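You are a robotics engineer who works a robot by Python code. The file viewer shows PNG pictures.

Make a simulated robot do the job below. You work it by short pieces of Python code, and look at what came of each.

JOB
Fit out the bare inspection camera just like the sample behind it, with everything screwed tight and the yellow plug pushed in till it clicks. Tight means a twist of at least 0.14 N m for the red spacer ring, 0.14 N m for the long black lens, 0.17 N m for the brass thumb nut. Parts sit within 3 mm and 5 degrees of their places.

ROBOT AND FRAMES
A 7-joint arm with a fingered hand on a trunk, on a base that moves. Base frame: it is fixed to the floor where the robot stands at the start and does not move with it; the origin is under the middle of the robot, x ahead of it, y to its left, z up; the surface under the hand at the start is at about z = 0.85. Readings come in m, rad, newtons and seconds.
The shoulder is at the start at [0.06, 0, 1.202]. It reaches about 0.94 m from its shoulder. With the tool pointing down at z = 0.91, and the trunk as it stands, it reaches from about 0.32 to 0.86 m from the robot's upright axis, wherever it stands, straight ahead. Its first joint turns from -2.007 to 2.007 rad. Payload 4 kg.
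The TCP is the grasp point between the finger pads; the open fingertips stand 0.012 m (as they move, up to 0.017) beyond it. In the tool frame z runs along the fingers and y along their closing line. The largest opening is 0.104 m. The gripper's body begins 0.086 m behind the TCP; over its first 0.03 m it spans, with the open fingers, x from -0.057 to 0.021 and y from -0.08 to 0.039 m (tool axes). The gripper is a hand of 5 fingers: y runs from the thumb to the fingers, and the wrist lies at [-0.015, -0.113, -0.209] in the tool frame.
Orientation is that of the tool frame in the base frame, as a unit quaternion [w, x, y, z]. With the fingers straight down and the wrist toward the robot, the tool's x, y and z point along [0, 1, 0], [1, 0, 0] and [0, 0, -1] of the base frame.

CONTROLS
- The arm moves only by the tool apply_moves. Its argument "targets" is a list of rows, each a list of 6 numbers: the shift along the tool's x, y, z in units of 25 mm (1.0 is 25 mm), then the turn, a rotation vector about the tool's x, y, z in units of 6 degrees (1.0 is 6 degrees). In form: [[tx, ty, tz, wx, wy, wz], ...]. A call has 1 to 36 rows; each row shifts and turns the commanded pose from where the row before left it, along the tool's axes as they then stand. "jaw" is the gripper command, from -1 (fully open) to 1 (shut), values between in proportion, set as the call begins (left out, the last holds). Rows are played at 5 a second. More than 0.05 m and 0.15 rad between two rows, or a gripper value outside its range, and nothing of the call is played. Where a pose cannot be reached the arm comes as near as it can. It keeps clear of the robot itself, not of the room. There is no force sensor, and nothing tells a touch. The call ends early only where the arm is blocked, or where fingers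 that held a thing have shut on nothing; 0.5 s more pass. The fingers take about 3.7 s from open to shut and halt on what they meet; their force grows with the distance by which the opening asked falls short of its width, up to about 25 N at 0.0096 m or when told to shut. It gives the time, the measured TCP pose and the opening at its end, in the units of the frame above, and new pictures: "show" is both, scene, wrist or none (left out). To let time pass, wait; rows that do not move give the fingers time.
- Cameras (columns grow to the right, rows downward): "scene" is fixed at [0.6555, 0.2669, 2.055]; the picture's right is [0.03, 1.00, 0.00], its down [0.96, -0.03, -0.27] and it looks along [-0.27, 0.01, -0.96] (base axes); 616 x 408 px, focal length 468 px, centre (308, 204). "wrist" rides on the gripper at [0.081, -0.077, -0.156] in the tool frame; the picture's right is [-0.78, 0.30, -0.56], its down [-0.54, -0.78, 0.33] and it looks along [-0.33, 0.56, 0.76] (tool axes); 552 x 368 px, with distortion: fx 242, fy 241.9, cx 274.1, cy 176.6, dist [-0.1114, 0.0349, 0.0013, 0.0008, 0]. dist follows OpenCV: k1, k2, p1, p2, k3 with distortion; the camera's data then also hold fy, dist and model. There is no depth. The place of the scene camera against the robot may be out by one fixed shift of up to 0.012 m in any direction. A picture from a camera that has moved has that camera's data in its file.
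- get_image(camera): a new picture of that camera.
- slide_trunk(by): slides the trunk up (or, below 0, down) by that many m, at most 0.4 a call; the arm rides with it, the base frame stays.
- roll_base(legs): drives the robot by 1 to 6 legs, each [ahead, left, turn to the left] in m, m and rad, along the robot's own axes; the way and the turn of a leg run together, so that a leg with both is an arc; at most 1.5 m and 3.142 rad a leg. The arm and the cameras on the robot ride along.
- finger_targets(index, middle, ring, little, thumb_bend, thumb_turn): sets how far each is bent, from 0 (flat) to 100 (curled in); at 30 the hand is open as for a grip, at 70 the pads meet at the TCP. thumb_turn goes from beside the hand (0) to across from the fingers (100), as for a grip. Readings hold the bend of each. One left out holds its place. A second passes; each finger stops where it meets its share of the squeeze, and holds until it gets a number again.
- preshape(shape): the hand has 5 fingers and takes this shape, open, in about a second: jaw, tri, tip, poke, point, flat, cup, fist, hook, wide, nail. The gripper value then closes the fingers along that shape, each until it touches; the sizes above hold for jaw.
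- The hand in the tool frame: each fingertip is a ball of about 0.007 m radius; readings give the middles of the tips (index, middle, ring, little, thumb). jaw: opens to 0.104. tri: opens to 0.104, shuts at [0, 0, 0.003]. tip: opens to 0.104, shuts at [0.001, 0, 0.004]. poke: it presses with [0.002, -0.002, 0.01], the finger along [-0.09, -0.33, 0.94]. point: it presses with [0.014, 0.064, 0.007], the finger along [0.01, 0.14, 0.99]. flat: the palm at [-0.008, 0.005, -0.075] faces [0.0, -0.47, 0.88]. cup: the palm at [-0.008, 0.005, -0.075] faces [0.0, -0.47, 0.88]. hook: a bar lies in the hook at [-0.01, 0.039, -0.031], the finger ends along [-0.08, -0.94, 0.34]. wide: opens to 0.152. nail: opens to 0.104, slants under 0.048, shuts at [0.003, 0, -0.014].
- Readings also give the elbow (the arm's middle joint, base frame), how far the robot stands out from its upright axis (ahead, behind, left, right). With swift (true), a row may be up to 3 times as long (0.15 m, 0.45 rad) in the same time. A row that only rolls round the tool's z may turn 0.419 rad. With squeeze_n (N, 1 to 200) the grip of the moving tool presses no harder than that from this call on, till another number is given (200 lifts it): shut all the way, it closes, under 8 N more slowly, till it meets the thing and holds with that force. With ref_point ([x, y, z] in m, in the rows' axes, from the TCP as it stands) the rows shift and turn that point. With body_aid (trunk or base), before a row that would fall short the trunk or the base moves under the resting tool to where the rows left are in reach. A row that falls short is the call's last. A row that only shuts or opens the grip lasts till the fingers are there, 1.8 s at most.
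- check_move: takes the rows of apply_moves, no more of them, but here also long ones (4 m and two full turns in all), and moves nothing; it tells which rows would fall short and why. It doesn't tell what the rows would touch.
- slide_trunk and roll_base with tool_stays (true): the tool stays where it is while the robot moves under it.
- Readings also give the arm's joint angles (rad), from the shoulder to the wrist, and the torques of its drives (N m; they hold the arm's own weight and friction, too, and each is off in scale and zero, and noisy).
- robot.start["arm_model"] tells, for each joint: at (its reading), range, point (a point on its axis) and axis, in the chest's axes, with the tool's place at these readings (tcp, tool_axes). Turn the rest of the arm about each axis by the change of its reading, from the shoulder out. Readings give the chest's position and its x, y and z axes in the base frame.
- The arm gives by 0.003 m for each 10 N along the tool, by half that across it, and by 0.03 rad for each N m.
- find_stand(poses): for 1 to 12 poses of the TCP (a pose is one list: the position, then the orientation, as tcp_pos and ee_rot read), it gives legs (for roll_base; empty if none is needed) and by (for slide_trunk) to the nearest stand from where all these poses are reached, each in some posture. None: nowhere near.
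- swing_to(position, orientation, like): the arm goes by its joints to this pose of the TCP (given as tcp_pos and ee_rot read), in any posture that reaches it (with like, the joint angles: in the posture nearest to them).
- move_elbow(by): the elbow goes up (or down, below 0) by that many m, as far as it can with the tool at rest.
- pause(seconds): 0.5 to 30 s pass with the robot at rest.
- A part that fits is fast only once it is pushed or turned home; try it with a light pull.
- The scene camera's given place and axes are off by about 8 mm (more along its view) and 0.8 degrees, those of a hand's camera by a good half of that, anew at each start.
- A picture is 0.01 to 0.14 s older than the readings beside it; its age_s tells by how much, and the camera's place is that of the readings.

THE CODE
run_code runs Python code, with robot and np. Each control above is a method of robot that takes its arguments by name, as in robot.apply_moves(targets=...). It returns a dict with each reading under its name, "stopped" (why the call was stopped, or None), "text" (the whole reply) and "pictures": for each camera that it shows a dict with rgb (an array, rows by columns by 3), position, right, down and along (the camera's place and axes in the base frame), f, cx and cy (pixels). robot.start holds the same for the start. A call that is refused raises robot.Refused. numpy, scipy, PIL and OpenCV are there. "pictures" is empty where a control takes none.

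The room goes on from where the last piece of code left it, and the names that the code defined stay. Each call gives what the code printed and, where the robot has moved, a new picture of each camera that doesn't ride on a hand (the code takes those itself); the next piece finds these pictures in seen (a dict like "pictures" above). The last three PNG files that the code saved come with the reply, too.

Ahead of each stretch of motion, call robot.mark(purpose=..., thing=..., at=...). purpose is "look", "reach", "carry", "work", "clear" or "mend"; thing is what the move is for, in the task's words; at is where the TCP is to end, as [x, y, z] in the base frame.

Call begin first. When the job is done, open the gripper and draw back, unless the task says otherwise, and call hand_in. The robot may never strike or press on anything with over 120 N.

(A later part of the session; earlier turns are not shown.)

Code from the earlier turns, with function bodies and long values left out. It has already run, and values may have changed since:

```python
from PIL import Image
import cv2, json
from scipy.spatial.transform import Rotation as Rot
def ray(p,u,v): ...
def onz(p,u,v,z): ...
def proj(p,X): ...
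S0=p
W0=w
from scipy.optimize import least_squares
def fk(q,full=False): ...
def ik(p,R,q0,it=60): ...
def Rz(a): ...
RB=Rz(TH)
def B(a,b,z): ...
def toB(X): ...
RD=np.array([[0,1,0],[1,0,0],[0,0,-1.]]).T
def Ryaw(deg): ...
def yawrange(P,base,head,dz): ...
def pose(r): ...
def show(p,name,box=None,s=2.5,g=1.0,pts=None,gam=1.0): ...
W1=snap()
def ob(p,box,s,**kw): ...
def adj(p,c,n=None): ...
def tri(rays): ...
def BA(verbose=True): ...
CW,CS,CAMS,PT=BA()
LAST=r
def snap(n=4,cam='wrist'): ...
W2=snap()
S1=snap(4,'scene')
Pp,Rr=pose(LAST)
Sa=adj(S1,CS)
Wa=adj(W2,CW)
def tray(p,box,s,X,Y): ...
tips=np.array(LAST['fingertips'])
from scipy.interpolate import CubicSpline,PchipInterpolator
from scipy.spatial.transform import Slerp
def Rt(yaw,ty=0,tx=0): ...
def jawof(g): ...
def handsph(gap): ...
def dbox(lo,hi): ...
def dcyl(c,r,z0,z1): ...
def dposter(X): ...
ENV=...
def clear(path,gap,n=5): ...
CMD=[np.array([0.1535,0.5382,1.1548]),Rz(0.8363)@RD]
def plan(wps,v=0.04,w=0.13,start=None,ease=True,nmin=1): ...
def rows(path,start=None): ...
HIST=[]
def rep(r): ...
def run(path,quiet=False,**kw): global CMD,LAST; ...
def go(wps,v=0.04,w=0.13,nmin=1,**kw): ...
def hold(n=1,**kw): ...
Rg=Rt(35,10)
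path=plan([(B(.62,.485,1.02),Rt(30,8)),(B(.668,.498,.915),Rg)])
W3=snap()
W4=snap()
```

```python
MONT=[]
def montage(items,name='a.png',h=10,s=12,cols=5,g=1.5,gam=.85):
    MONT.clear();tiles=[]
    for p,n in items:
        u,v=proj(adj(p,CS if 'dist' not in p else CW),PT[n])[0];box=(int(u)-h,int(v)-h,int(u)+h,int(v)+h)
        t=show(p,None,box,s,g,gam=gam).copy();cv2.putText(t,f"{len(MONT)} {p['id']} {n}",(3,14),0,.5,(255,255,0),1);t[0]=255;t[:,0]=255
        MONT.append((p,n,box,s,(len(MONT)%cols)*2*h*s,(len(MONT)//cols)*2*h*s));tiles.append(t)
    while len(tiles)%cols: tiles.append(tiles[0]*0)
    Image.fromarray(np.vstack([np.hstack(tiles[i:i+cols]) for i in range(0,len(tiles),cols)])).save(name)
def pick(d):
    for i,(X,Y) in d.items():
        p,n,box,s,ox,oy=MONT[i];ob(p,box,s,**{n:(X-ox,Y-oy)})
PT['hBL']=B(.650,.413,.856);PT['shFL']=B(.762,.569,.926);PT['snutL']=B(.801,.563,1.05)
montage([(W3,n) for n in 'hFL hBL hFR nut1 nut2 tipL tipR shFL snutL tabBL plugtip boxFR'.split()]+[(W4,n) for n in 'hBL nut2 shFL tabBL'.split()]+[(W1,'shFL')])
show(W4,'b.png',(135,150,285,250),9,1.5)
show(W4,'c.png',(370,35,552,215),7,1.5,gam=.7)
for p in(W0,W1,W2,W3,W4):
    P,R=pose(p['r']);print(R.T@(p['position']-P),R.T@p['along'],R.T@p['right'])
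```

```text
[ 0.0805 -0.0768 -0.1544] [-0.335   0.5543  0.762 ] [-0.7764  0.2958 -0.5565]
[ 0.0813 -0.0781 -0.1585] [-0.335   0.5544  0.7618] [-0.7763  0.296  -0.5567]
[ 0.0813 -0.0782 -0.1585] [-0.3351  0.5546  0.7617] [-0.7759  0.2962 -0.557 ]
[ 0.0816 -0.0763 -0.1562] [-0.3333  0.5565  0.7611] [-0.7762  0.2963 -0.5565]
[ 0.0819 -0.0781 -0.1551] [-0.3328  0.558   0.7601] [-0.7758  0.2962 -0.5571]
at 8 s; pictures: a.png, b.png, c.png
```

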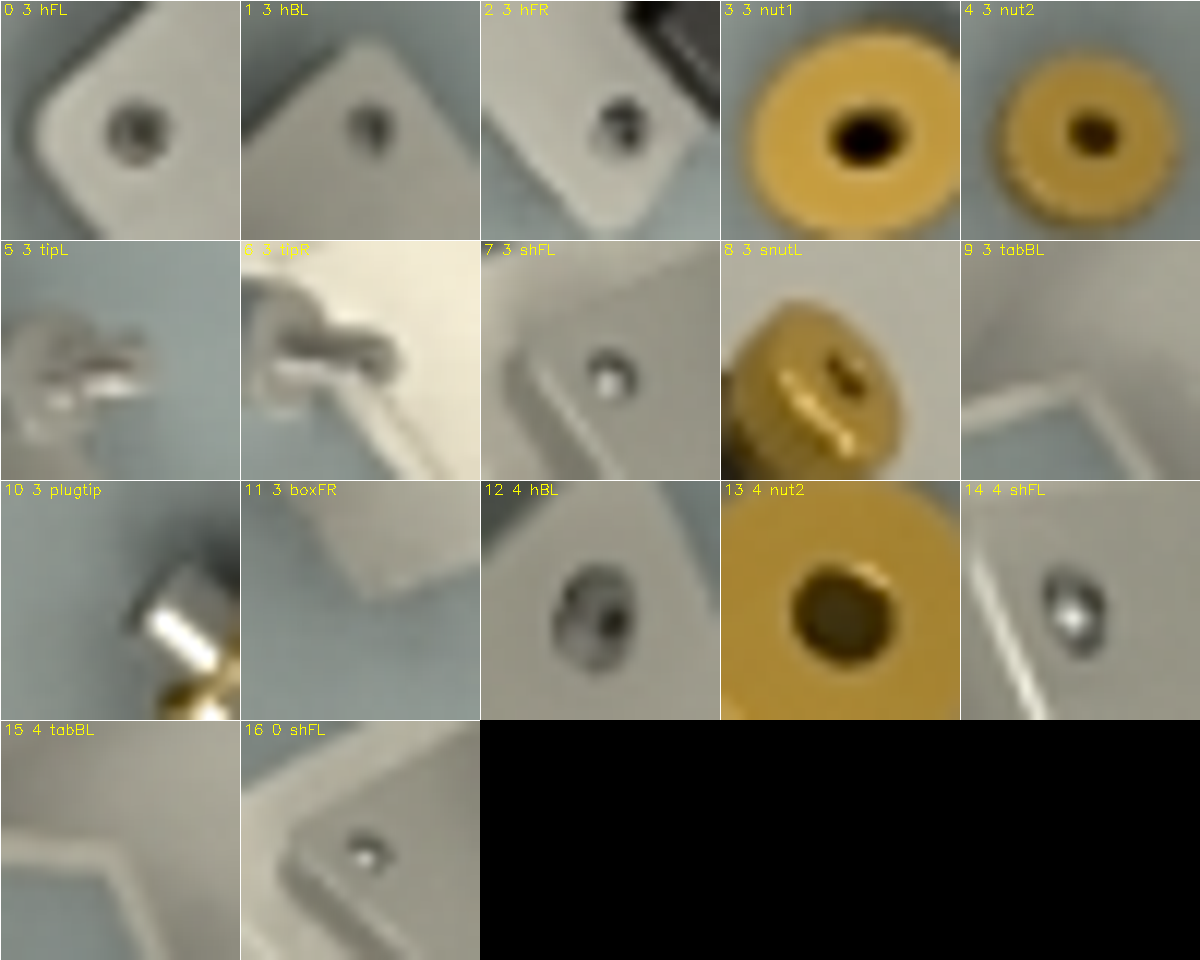

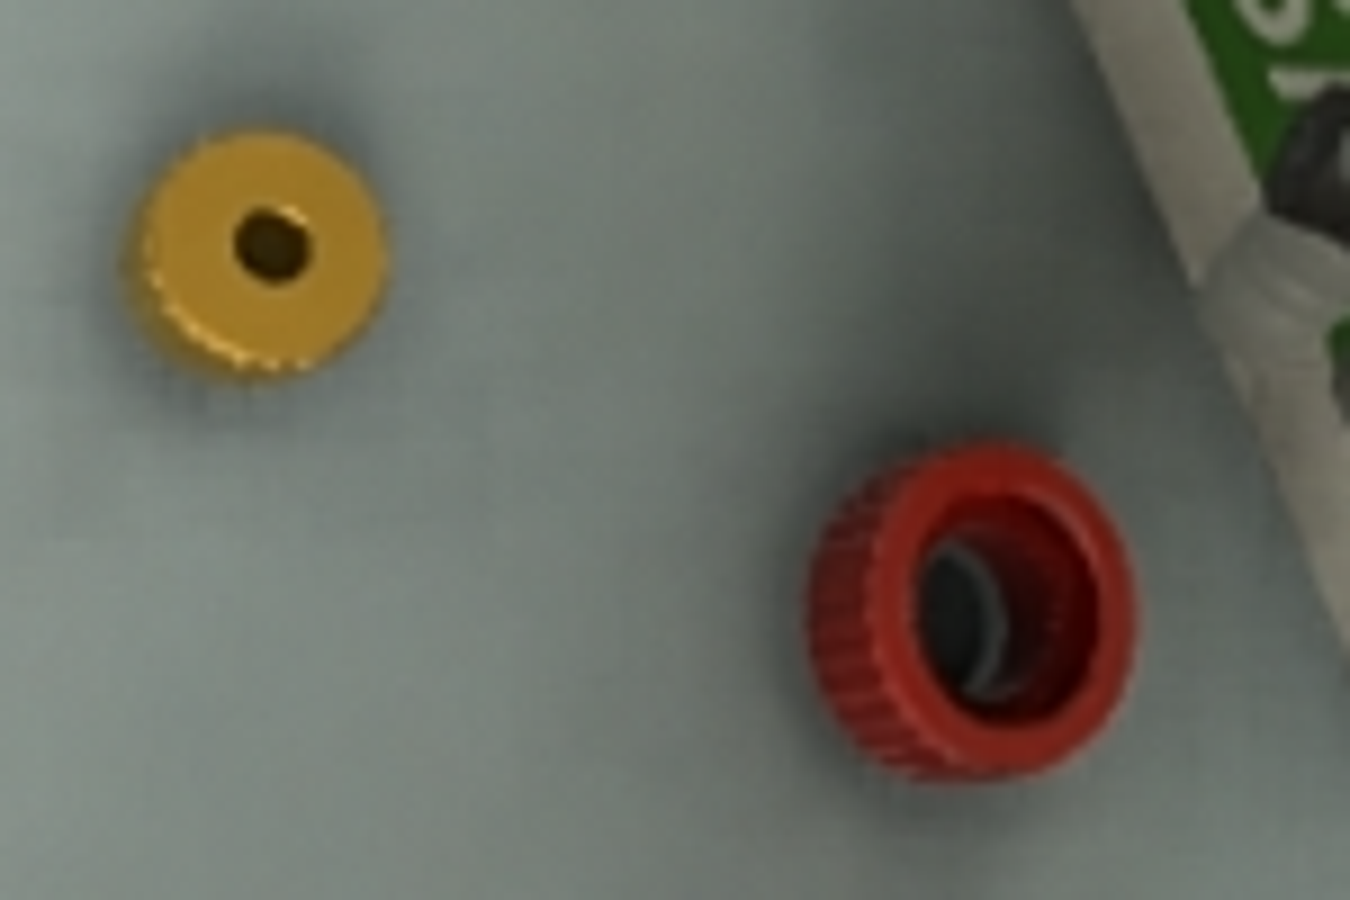

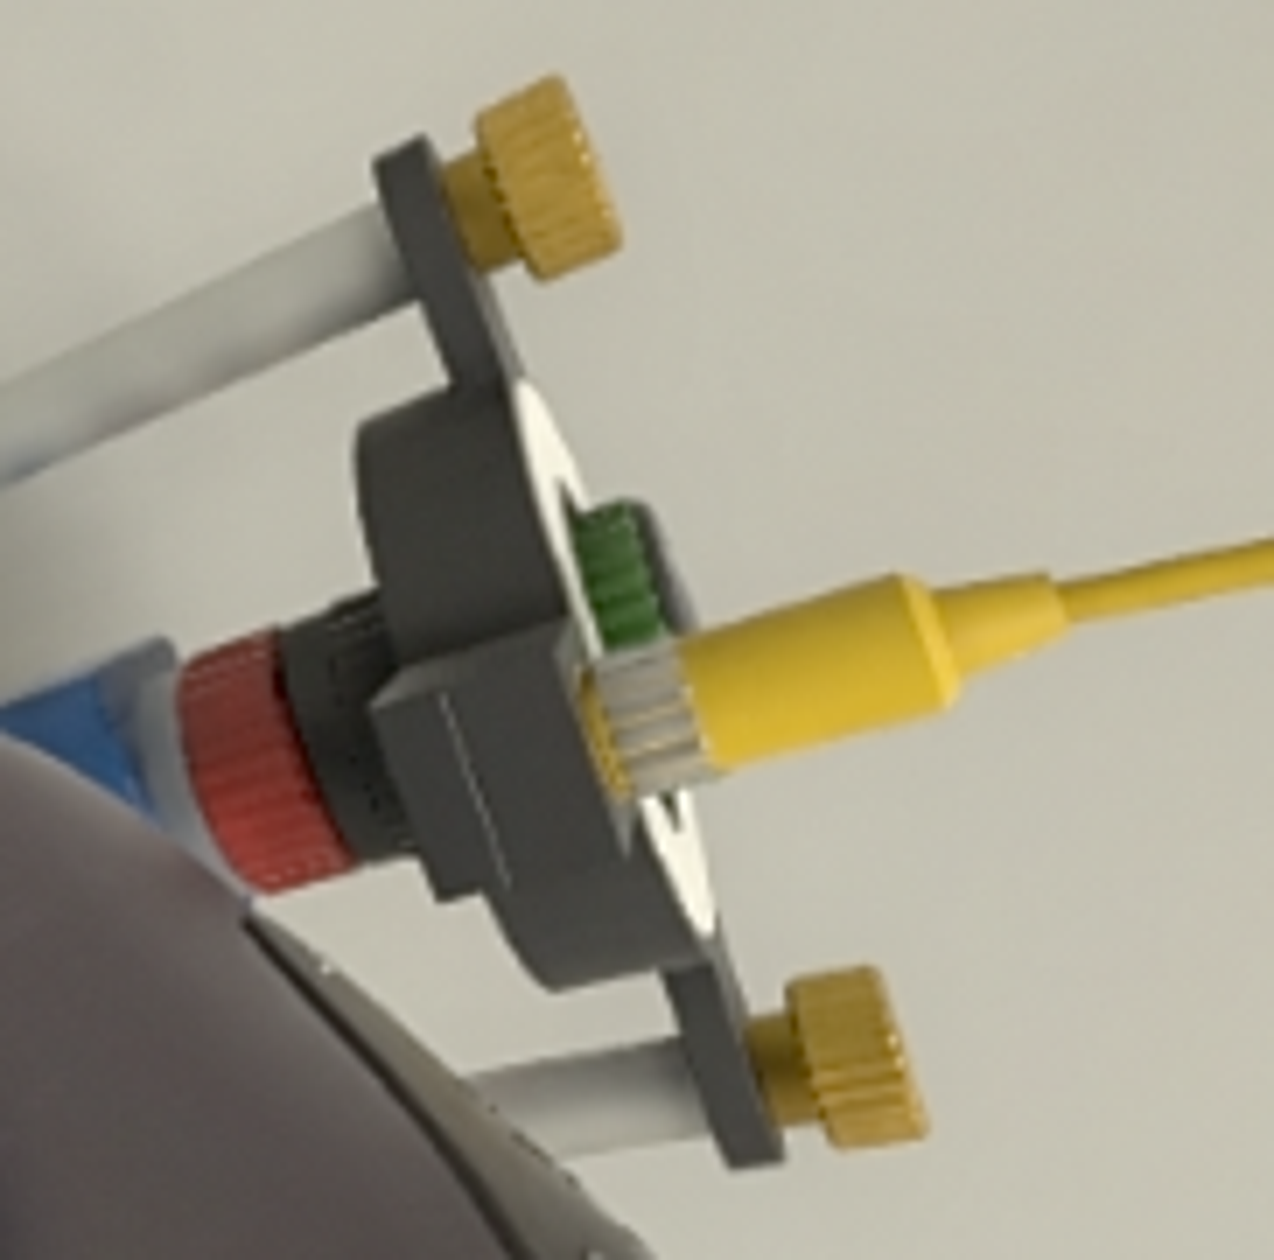

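```python
pick({0:(139,133),1:(371,129),2:(621,128),3:(866,138),4:(1094,134),5:(137,364),6:(378,360),7:(611,376),8:(846,375),9:(1083,371),11:(367,600),12:(598,618),13:(845,614),14:(1077,612),15:(118,838),16:(369,853)})
ob(W4,(135,150),9,red=(1007,609));ob(S0,(355,100),10)
p,n,box,s,ox,oy=MONT[5];ob(p,box,s,postL=(52-ox,378-oy))
p,n,box,s,ox,oy=MONT[6];ob(p,box,s,postR=(288-ox,350-oy))
CW,CS,CAMS,PT=BA()
CAMP=np.array([.081,-.077,-.156]);CAMR=np.array([[-.776,.2961,-.5568],[0,0,0],[-.334,.556,.761]]);CAMR[1]=np.cross(CAMR[2],CAMR[0]);U,_,Vt=np.linalg.svd(CAMR.T);CAMR=U@Vt
def tcpcam(p):
    M=np.array([p['right'],p['down'],p['along']]).T;R=M@CAMR.T;return p['position']-R@CAMP,R
for p,h in((W3,HIST[0]),(W4,HIST[1])):
    P,R=tcpcam(p);print(toB(P-h[0])*1000,np.degrees(toB(Rot.from_matrix(R@h[1].T).as_rotvec())))
def toolcam(cw=None):
    q=dict(W4);q['position']=CAMP;q['right'],q['down'],q['along']=CAMR.T;return adj(q,CW if cw is None else cw)
def sphpts(c,X,r,n=40):
    d=X-c['position'];d/=np.linalg.norm(d);e=np.cross(d,[0.3,0.1,1]);e/=np.linalg.norm(e);f=np.cross(d,e);t=np.linspace(0,2*np.pi,n,endpoint=False)
    return proj(c,X+r*(np.outer(np.cos(t),e)+np.outer(np.sin(t),f)))
def tippts(p): return np.vstack([sphpts(toolcam(),np.array(p['r']['fingertips'][i]),.007) for i in(0,1,4)])
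show(W3,'a.png',(230,150,330,295),8,1.5,pts=tippts(W3),gam=.8)
```

```text
cw [-0.0017 -0.0007 -0.0017 -0.0072 -0.0061  0.0054] [0.0023 0.0021 0.0028 0.0035 0.0032 0.0032] 
cs [-0.      0.0052  0.0034 -0.0042  0.0195 -0.0069]
hFL [0.5703 0.4127 0.8571] [0.0023 0.0023 0.0037] [0.1, 0.2, 0.1]
hBL [0.6481 0.4134 0.8567] [0.0025 0.0024 0.0035] [0.1, 0.2, 0.1]
hBR [0.6493 0.286  0.8571] [0.0025 0.0025 0.0038] [0.3, 0.3]
hFR [0.5713 0.2848 0.8565] [0.0023 0.0022 0.0036] [0.2, 0.3, 0.1]
mount [0.6102 0.3488 0.9131] [0.0024 0.0024 0.0036] [0.1, 0.1]
tipL [0.6095 0.4064 0.9725] [0.0023 0.0023 0.0033] [0.5, 0.2, 0.1]
tipR [0.6099 0.2906 0.9722] [0.0024 0.0023 0.0033] [0.2, 0.6, 0.4]
nut1 [0.4982 0.521  0.8629] [0.0021 0.0023 0.0039] [0.1, 0.2, 0.1]
plugtip [0.4371 0.3917 0.8552] [0.002  0.002  0.0042] [0.1, 0.0]
plugend [0.4399 0.3477 0.8627] [0.002  0.002  0.0041] [0.2, 0.1]
postL [0.6094 0.4067 0.9573] [0.0023 0.0023 0.0034] [0.1, 0.4, 0.3]
postR [0.6099 0.2908 0.9582] [0.0024 0.0023 0.0033] [0.4, 0.2, 0.1]
nut2 [0.6193 0.5613 0.8623] [0.0024 0.0027 0.0038] [0.1, 0.2, 0.0, 0.0]
red [0.677  0.4992 0.8632] [0.0026 0.0027 0.0035] [0.2, 0.3, 0.1]
snutL [0.7994 0.563  1.0488] [0.003  0.0031 0.0033] [0.1, 0.1]
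snutR [0.7991 0.4468 1.0499] [0.0029 0.003  0.0033] [0.1, 0.1]
slens [0.8005 0.5071 1.0394] [0.0029 0.0031 0.0033] [0.0, 0.0]
shFR [0.7604 0.4405 0.9267] [0.0028 0.003  0.0036] [0.0, 0.0]
shBR [0.838  0.4408 0.9255] [0.003  0.0032 0.0036] [0.0, 0.0]
boxFR [0.7373 0.4156 0.8483] [0.0028 0.0029 0.0037] [0.2, 0.4, 0.2]
boxFRt [0.7378 0.413  0.9139] [0.0027 0.0029 0.0036] [0.4, 0.3]
tabBL [0.8805 0.6891 0.8453] [0.0033 0.0039 0.0036] [0.1, 0.4, 0.0, 0.2]
short [ 0.4612 -0.1544  0.8775] [0.0027 0.0023 0.004 ] [0.4, 0.1, 0.5]
light [ 0.5443 -0.4476  0.862 ] [0.0037 0.0033 0.0046] [0.4, 0.4]
lsock [ 0.4919 -0.4374  0.8599] [0.0036 0.0032 0.0046] [0.2, 0.2]
earA [ 0.5572 -0.3922  0.8581] [0.0036 0.0031 0.0045] [0.4, 0.4]
mb1 [ 0.5374 -0.1645  0.8582] [0.0029 0.0025 0.0048] [1.0, 0.4]
mb2 [ 0.5355 -0.0584  0.8583] [0.0026 0.0024 0.0049] [0.1, 0.0]
mbt1 [ 0.5733 -0.1499  0.9489] [0.0029 0.0025 0.0041] [0.4, 0.2]
mbt2 [ 0.5727 -0.0751  0.9508] [0.0027 0.0024 0.0036] [0.5, 0.1, 0.4]
blk1 [ 0.5536 -0.2873  0.882 ] [0.0033 0.0028 0.0043] [0.0, 0.0]
blk2 [ 0.5913 -0.287   0.8809] [0.0034 0.0028 0.0043] [0.2, 0.2]
lens [0.4756 0.0864 0.8929] [0.0023 0.002  0.0037] [0.1, 0.0]
crank [0.6247 0.0123 0.8697] [0.0027 0.0026 0.0043] [0.3, 0.1]
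shFL [0.7597 0.5685 0.9259] [0.003  0.0032 0.0035] [0.1, 0.1, 0.2]
[-0.223  -1.6656  1.0482] [-0.0532 -0.0714  0.2327]
[-2.5917 -2.7921 -1.113 ] [0.0669 0.0013 0.1648]
at 8 s; pictures: a.png
```

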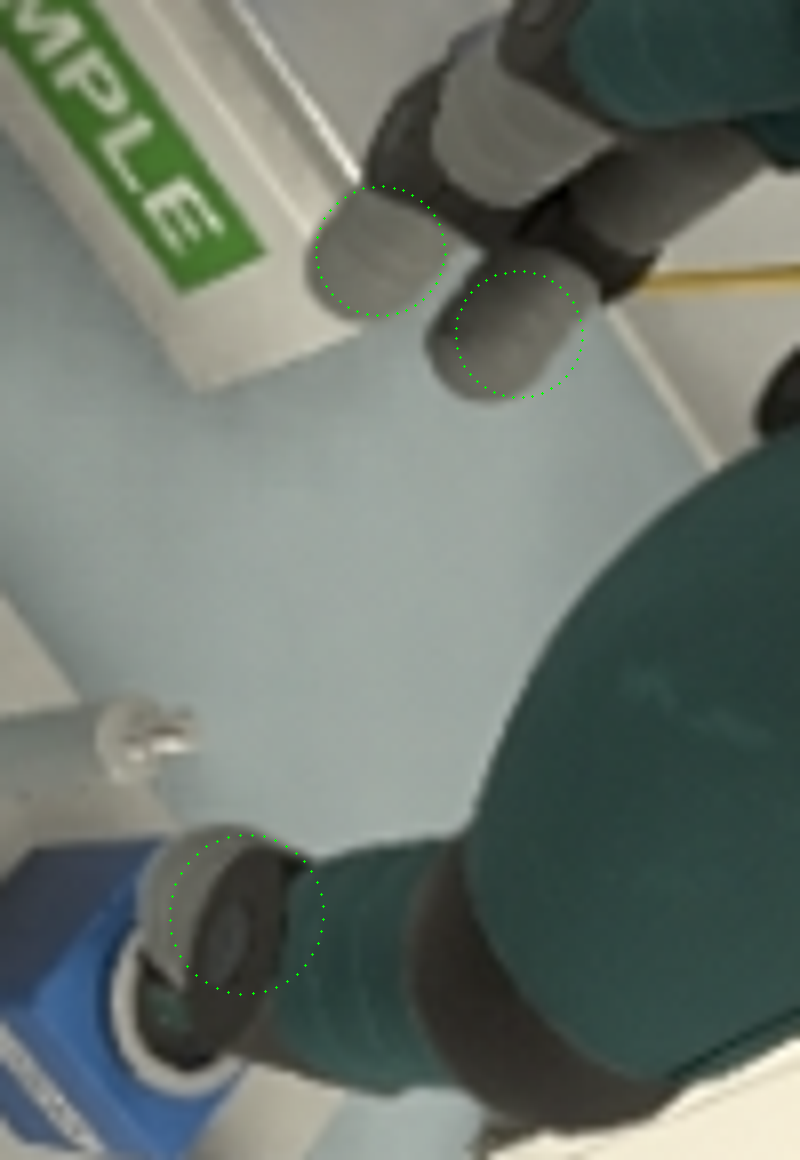

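```python
from scipy.ndimage import map_coordinates
def circ(c,r,a0=0,a1=360,n=40,R=None):
    t=np.radians(np.linspace(a0,a1,n));R=RB if R is None else R
    return np.array(c)+np.c_[r*np.cos(t),r*np.sin(t),0*t]@R.T
def edges(p,uv,w=2.5):
    T=np.gradient(uv,axis=0);T/=np.linalg.norm(T,axis=1)[:,None];N=np.c_[T[:,1],-T[:,0]]
    s=np.arange(-w-.5,w+.51,.1);Q=uv[:,None]+N[:,None]*s[None,:,None]
    I=np.stack([map_coordinates(np.asarray(p['rgb'],float)[...,k],[Q[...,1],Q[...,0]],order=3,mode='nearest') for k in range(3)],-1)
    G=np.linalg.norm(I[:,10:]-I[:,:-10],axis=2);i=G.argmax(1);g=G.max(1)
    ok=(i>0)&(i<G.shape[1]-1)&(g>4)
    return uv+N*s[5:-5][i][:,None],N,ok
def efit(model,x0,ws=(3,2,1.5),prior=None,verbose=True):
    x=np.array(x0,float)
    for w in ws:
        E=[edges(c,proj(c,X),w) for c,X in model(x)]
        def f(x):
            r=[(((proj(c,X)-e)*N).sum(1))[ok] for (c,X),(e,N,ok) in zip(model(x),E)]
            if prior is not None: r.append((x-x0)/np.array(prior))
            return np.concatenate(r)
        s=least_squares(f,x,x_scale=.001,loss='soft_l1',f_scale=.3);x=s.x
    if verbose: print('fit',x,'rms',np.sqrt(np.mean(s.fun**2)).round(2),len(s.fun))
    return x
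def az(c,X):
    d=toB(c['position']-X);return np.degrees(np.arctan2(d[1],d[0]))
def mpts(model,x,c): return np.vstack([proj(cc,X) for cc,X in model(x) if cc['id']==c['id']])
def ringmodel(x):
    out=[]
    for c in(CAMS[3],CAMS[4]):
        C=B(*x[:3]);a=az(c,C)
        out+=[(c,circ(C,x[3],a+100,a+260,20)),(c,circ(C,x[4]))]
        if c['id']==4: out+=[(c,circ(C-[0,0,x[5]],x[3],a-70,a+70,20))]
    return out
x=efit(ringmodel,[.677,.4992,.8632,.018,.012,.014])
show(W4,'a.png',(215,190,275,250),14,1.8,pts=mpts(ringmodel,x,CAMS[4]))
def oncyl(c,box,s,X,Y,ab):
    o,d=ray(c,X/s+box[0]-.5,Y/s+box[1]-.5);o,d=toB(o),toB(d);t=(np.array(ab)-o[:2])@d[:2]/(d[:2]@d[:2]);Q=o+t*d
    return round(float(np.cross(d[:2],Q[:2]-ab)/np.linalg.norm(d[:2])),4),round(Q[2],4)
for n,X,Y,ab in[('ringbot',184,662,(.799,.505)),('ringbot',272,895,(.799,.505)),('ringtop',275,628,(.799,.505)),('ringtop',358,866,(.799,.505)),('lenstop',640,500,(.799,.505)),('lightbot',360,425,(.799,.505)),('lightbot',555,992,(.799,.505)),('lighttop',520,378,(.799,.505)),('lighttop',714,938,(.799,.505)),
 ('nuttop',560,70,(.799,.563)),('nuttop',626,246,(.799,.563)),('knurlbot',474,115,(.799,.563)),('knurlbot',540,284,(.799,.563)),('nutbot',441,168,(.799,.563)),('nutbot',482,274,(.799,.563)),('shoulder',380,200,(.799,.563)),('shoulder',418,296,(.799,.563)),
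 ('metalbot',597,657,(.746,.505)),('metalbot',638,797,(.746,.505)),('metaltop',678,637,(.746,.505)),('metaltop',722,775,(.746,.505)),('yeltop',900,572,(.746,.505)),('yeltop',948,710,(.746,.505)),('relief',1050,570,(.746,.505)),('relief',1068,623,(.746,.505))]:
    print(n,oncyl(CAMS[4],(370,35),7,X,Y,ab))
```

```text
fit [0.6778 0.499  0.8625 0.0178 0.0127 0.0122] rms 0.23 139
ringbot (0.0176, np.float64(0.983))
ringbot (-0.0182, np.float64(0.9846))
ringtop (0.0178, np.float64(0.9961))
ringtop (-0.0174, np.float64(0.9966))
lenstop (0.0175, np.float64(1.0409))
lightbot (0.0393, np.float64(1.0151))
lightbot (-0.0399, np.float64(1.0158))
lighttop (0.0371, np.float64(1.0336))
lighttop (-0.0374, np.float64(1.0342))
nuttop (0.0112, np.float64(1.0484))
nuttop (-0.0111, np.float64(1.0483))
knurlbot (0.011, np.float64(1.0389))
knurlbot (-0.0111, np.float64(1.039))
nutbot (0.007, np.float64(1.0337))
nutbot (-0.0071, np.float64(1.0337))
shoulder (0.0068, np.float64(1.0264))
shoulder (-0.0063, np.float64(1.0264))
metalbot (0.0073, np.float64(1.0357))
metalbot (-0.0075, np.float64(1.0353))
metaltop (0.0068, np.float64(1.0427))
metaltop (-0.0075, np.float64(1.0426))
yeltop (0.0065, np.float64(1.0604))
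yeltop (-0.007, np.float64(1.0605))
relief (0.0028, np.float64(1.0699))
relief (-0.0022, np.float64(1.0699))
at 8 s; pictures: a.png
```

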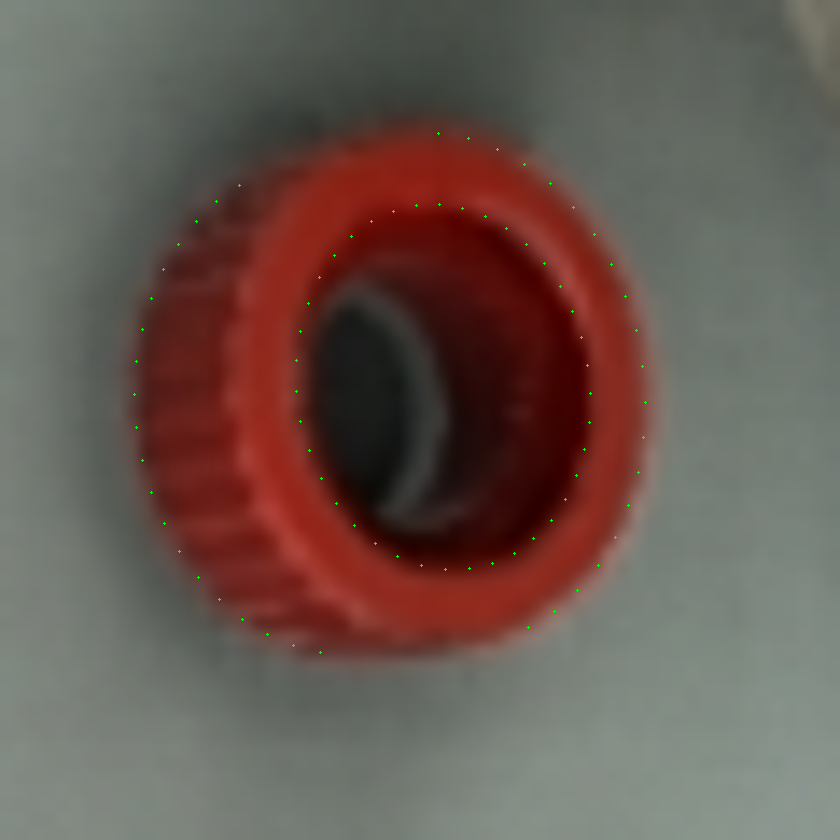

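```python
def tcpBA(c):
    t=toolcam();Mt=np.array([t['right'],t['down'],t['along']]).T;M=np.array([c['right'],c['down'],c['along']]).T
    R=M@Mt.T;return c['position']-R@t['position'],R
P,R=tcpBA(CAMS[4]);print(toB(P-CMD[0])*1000,np.degrees(toB(Rot.from_matrix(R@CMD[1].T).as_rotvec())))
CMD=[CMD[0]+B(-.0015,-.0026,-.0003),Rz(np.radians(.15))@CMD[1]]
def at(X,R,G): return (np.array(X)-R@np.array(G),R)
G=np.array([0,.001,.0035]);Rg=Rt(35,8)
RING=B(.6778,.499,.8585)
path=plan([at(RING+B(-.001,0,.022),Rg,G),at(RING,Rg,G)],v=.015);clear(path,.055,3)
run(path);W5=snap();show(W5,'a.png',g=1.6);show(W5,'b.png',(220,150,340,295),8,1.7,pts=tippts(W5),gam=.8)
```

```text
[-2.3385 -2.9063 -1.1118] [0.0448 0.0039 0.1417]
  clear table (-0.0002, 4, [0.009, 0.034, 0.005])
  clear box (0.011, 4, [-0.011, 0.047, -0.029])
  clear scable (0.0221, 1, [-0.011, 0.047, -0.029])
t 9.2 stop None tcpB [0.6766 0.499  0.8637] err mm [-0.1  0.2  1.7] rot deg [-0.19  0.22 -0.28] gap 0.0547
   tips [[0.0084, 0.0339, 0.0047], [-0.0093, 0.035, 0.0025], [-0.0005, -0.0351, 0.0034]] q [-0.368, 1.227, 0.054, 1.124, -0.682, 0.171, 0.497] tau [-1.03, -19.18, 0.73, -6.36, -0.03, -0.62, 0.07] cz 1.2015
at 9 s; pictures: scene, a.png, b.png
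```

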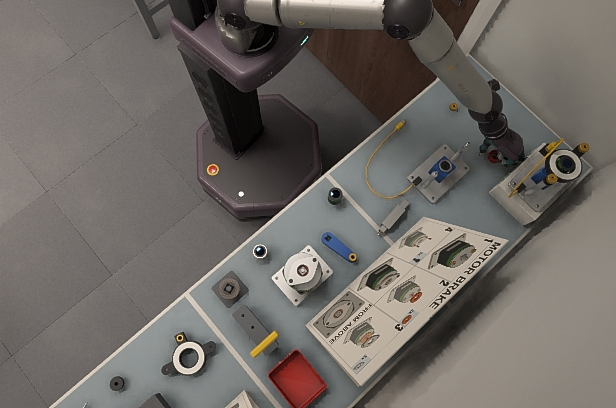

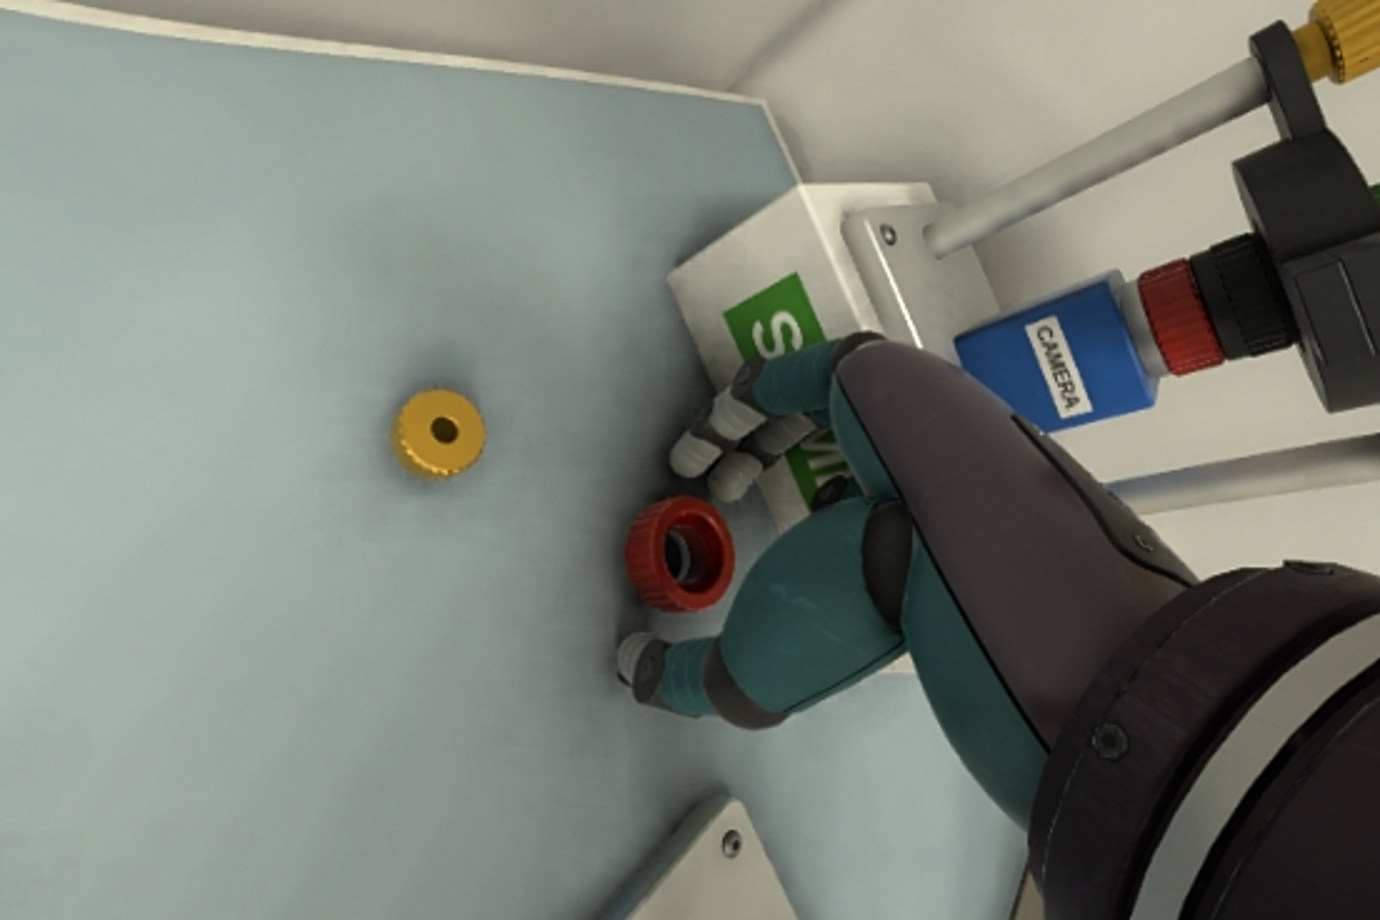

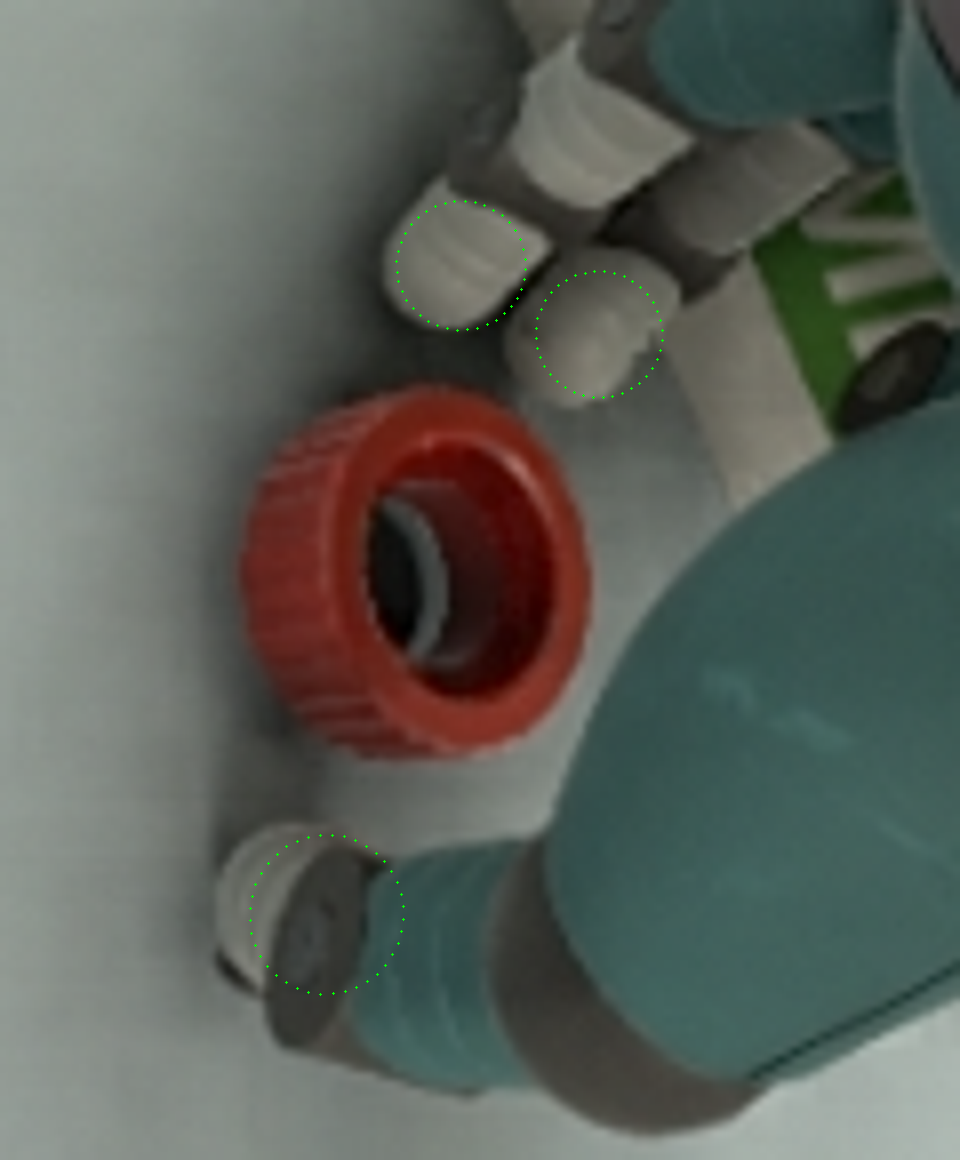

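```python
def tc(p):
    c=toolcam();c['rgb']=p['rgb'];c['id']=p['id'];return c
def Rax(u,v): return Rot.from_rotvec([u,v,0]).as_matrix()
def azR(c,C,R):
    d=R.T@(c['position']-C);return np.degrees(np.arctan2(d[1],d[0]))
def ringtool(p,x0,name=None):
    c=tc(p)
    def m(x):
        R=Rax(*x[3:5]);C=x[:3];a=azR(c,C,R)
        return [(c,circ(C,.0178,a+100,a+260,30,R)),(c,circ(C,.0127,R=R,n=60)),(c,circ(C+R[:,2]*.0122,.0178,a-70,a+70,30,R))]
    x=efit(m,x0)
    if name: show(p,name,(230,170,320,280),9,1.8,pts=np.vstack([mpts(m,x,c),tippts(p)]),gam=.8)
    print('   top centre mm',(x[:3]*1000).round(1),'axis deg',np.degrees(x[3:]).round(1))
    return x
x5=ringtool(W5,[0,.001,0,0,np.radians(8)])
r=run([(CMD[0]+[0,0,.0005],CMD[1])]*6,jaw=1,squeeze_n=10)
W6=snap();x6=ringtool(W6,x5,'a.png');print(r['bend'])
```

```text
fit [-0.0002 -0.0003 -0.0014 -0.0068  0.1662] rms 0.34 117
   top centre mm [-0.2 -0.3 -1.4] axis deg [-0.4  9.5]
t 12.3 stop None tcpB [0.6765 0.5002 0.8641] err mm [-0.2  1.4  1.6] rot deg [-0.2   0.06 -0.27] gap 0.0282
   tips [[0.0089, 0.0196, 0.0039], [-0.0093, 0.0213, 0.0027], [-0.0004, -0.0235, 0.0026]] q [-0.368, 1.225, 0.056, 1.126, -0.682, 0.169, 0.497] tau [-0.39, -18.61, 0.93, -5.58, -0.09, -0.21, -0.05] cz 1.2014
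fit [-0.0006 -0.0004 -0.0015  0.0207  0.1487] rms 0.43 114
   top centre mm [-0.6 -0.4 -1.5] axis deg [1.2 8.5]
[60.0, 60.0, 100.0, 100.0, 58.0, 100.0]
at 12 s; pictures: scene, a.png
```

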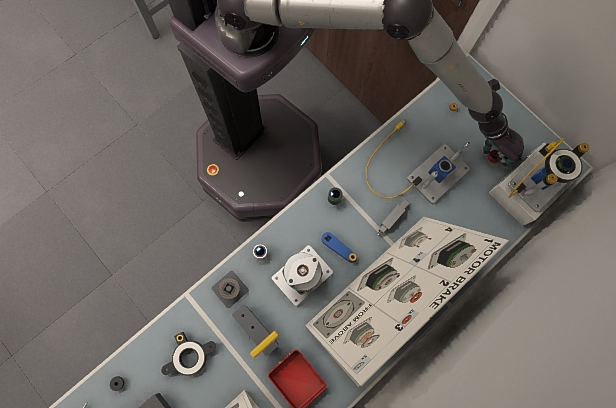

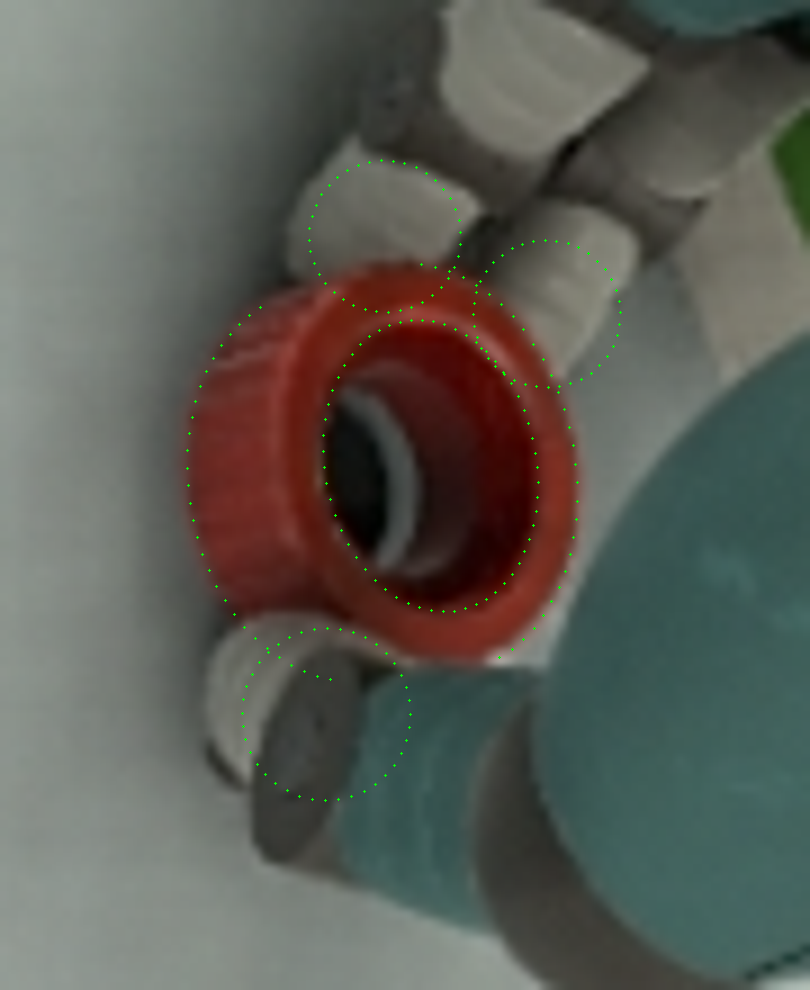

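```python
MOUNT=B(.6098,.3487,.913)
robot.mark(purpose='carry',thing='red spacer ring',at=(MOUNT+[0,0,.015]).tolist())
path=plan([(CMD[0]+B(-.003,0,.04),Rg),(B(.655,.465,.995),Rt(36,8)),(B(.615,.36,1.0),Rt(38,8))],v=.035);clear(path,.036,4)
run(path[:2]);W7=snap();x7=ringtool(W7,x6)
if LAST['finger_gap']>.02 and not LAST['stopped']:
    run(path[2:]);W8=snap();x8=ringtool(W8,x7,'b.png');show(W8,'a.png',g=1.5)
```

```text
clear box (0.016, 0, [-0.011, 0.042, -0.029])
  clear studL (0.0162, 6, [0.0, -0.025, 0.004])
  clear table (0.0179, 0, [0.009, 0.025, 0.005])
  clear ssock (0.0249, 1, [-0.031, 0.024, -0.078])
t 13.4 stop None tcpB [0.6735 0.4971 0.9098] err mm [ 0.4 -0.9 -1.8] rot deg [-0.36  0.23 -0.26] gap 0.0266
   tips [[0.0089, 0.0196, 0.0039], [-0.0087, 0.0213, 0.0044], [0.0004, -0.023, 0.0029]] q [-0.339, 1.119, 0.103, 1.19, -0.672, 0.223, 0.454] tau [-0.21, -21.27, 1.6, -7.6, -0.03, -0.59, -0.01] cz 1.2014
fit [-0.0006 -0.0006 -0.0005  0.0079  0.1511] rms 0.36 113
   top centre mm [-0.6 -0.6 -0.5] axis deg [0.5 8.7]
clock: 14.6
tcp_pos: [0.209, 0.7676, 0.9964]
ee_rot: [0.068, 0.123, 0.99, -0.01]
finger_gap: 0.0059
shape: tri
bend: [68.0, 66.0, 95.0, 96.0, 68.0, 100.0]
fingertips: [[0.0085, 0.0084, 0.0037], [-0.0091, 0.0116, 0.0039], [-0.0248, -0.0067, -0.055], [-0.036, -0.0075, -0.0616], [0.0001, -0.0112, 0.0028]]
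joint angles: [-0.192, 0.873, 0.243, 1.405, -0.695, 0.271, 0.37]
joint torques: [-0.2, -18.84, 2.31, -7.18, -0.01, -0.69, -0.01]
elbow: [0.104, 0.3942, 1.4279]
joints allow a turn about the tool's z of: [2.094, -1.745]
trunk travel left (down, up): [-0.782, 0.208]
robot x, y, heading: [-0.0743, 0.1187, 0.842]
stands out: [0.722, 0.276, 0.277, 0.276]
chest position: [-0.0723, 0.1209, 1.2011]
chest axes: [[0.6701, 0.7422, -0.002], [-0.7422, 0.6701, -0.0012], [0.0005, 0.0023, 1.0]]
stopped in row 4: the held thing left the tool; the commanded pose is now the measured one
t 14.6 stop stopped in row 4: the held thing left the tool; the commanded pose is now the measured one tcpB [0.6511 0.4571 0.9964] err mm [36.1 97.1 -3.6] rot deg [-0.01  0.21 -1.88] gap 0.0059
   tips [[0.0085, 0.0084, 0.0037], [-0.0091, 0.0116, 0.0039], [0.0001, -0.0112, 0.0028]] q [-0.192, 0.873, 0.243, 1.405, -0.695, 0.271, 0.37] tau [-0.2, -18.84, 2.31, -7.18, -0.01, -0.69, -0.01] cz 1.2011
fit [-0.0048 -0.0008  0.0035 -0.201   0.2316] rms 0.83 65
   top centre mm [-4.8 -0.8  3.5] axis deg [-11.5  13.3]
at 16 s; pictures: scene, b.png, a.png
```

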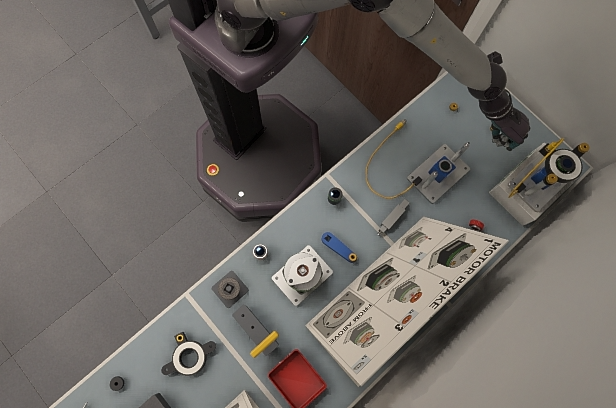

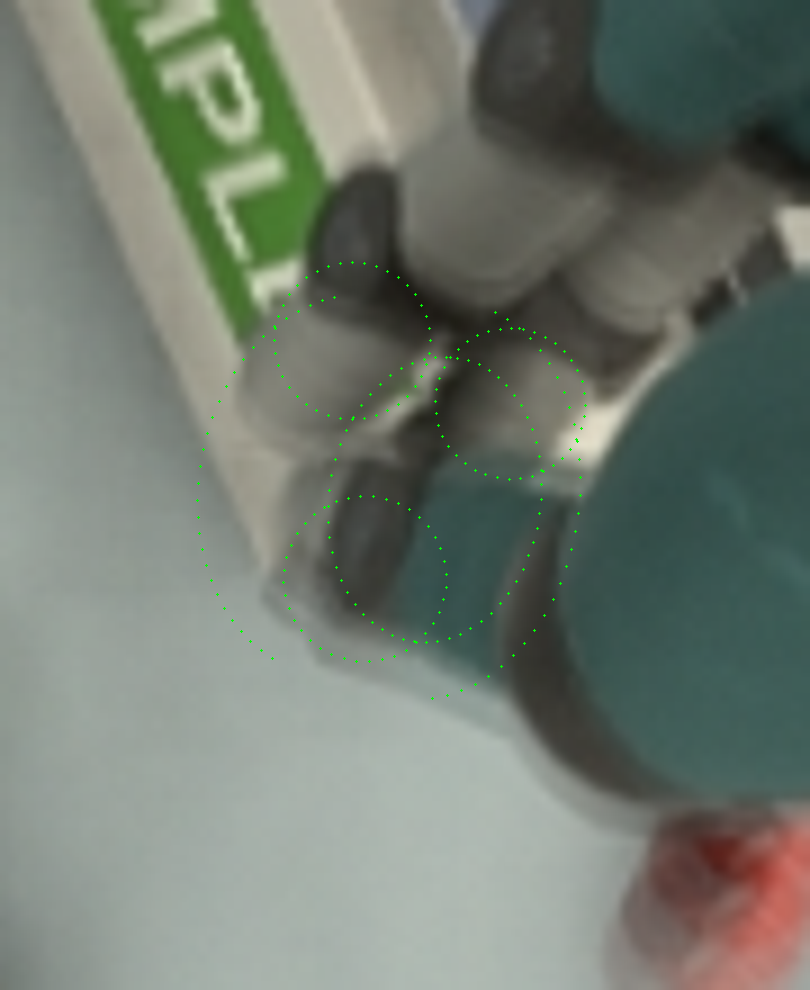

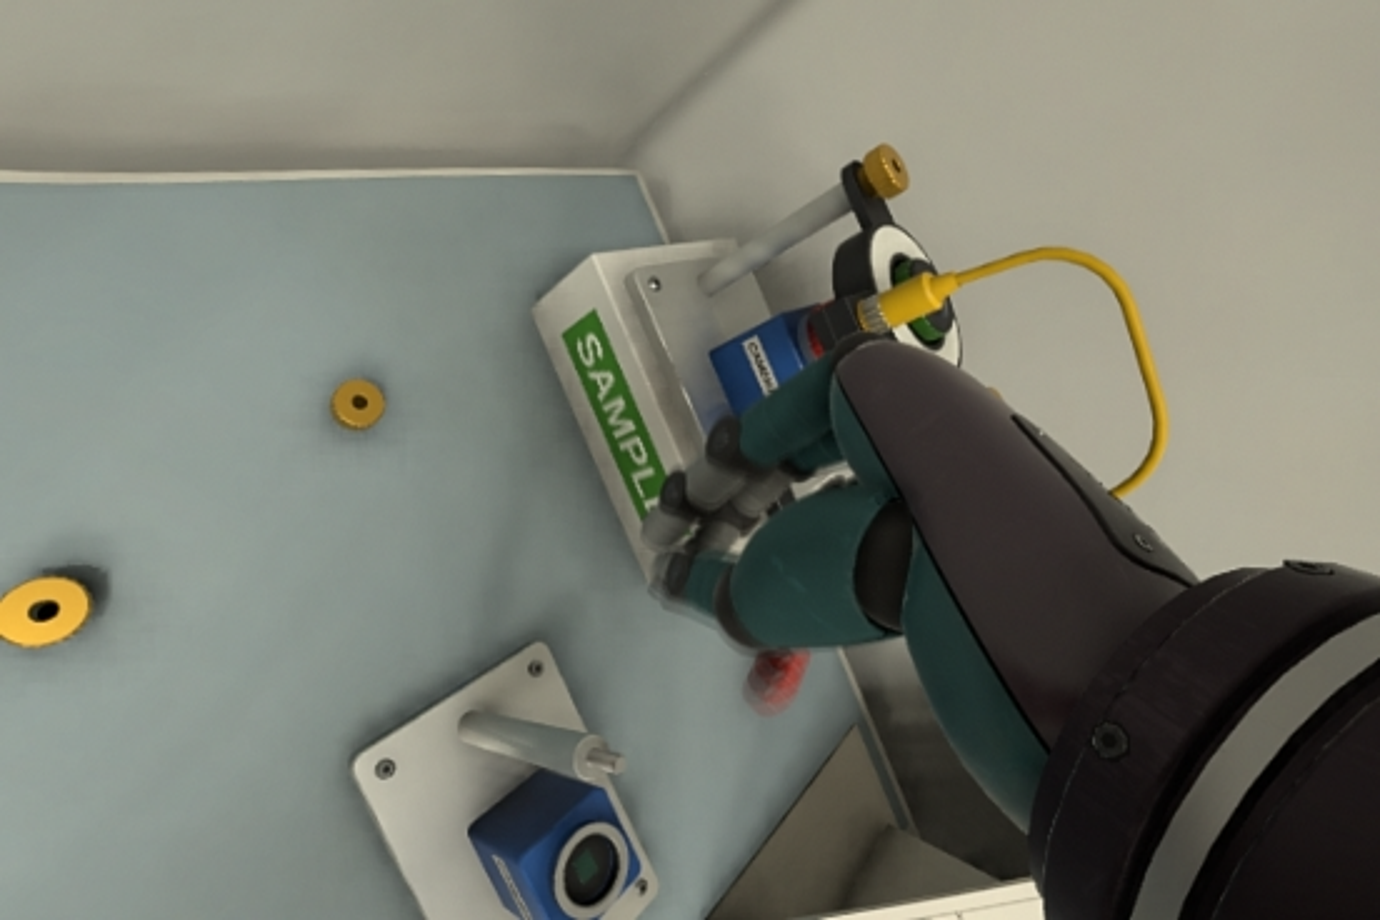

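```python
CMD=list(pose(LAST))
S2=snap(4,'scene');show(S2,'a.png',(420,170,540,270),10,1.4)
W9=snap();show(W9,'b.png',g=1.6)
ringtool(W7,x7,'c.png')
print(robot.get_image(camera='scene')['taken'])
print(toB(onz(adj(S2,CS),476.5,225,.866)))
```

```text
fit [-0.0006 -0.0006 -0.0005  0.0071  0.1524] rms 0.36 113
   top centre mm [-0.6 -0.6 -0.5] axis deg [0.4 8.7]

[0.7778 0.3156 0.866 ]
at 16 s; pictures: a.png, b.png, c.png
```

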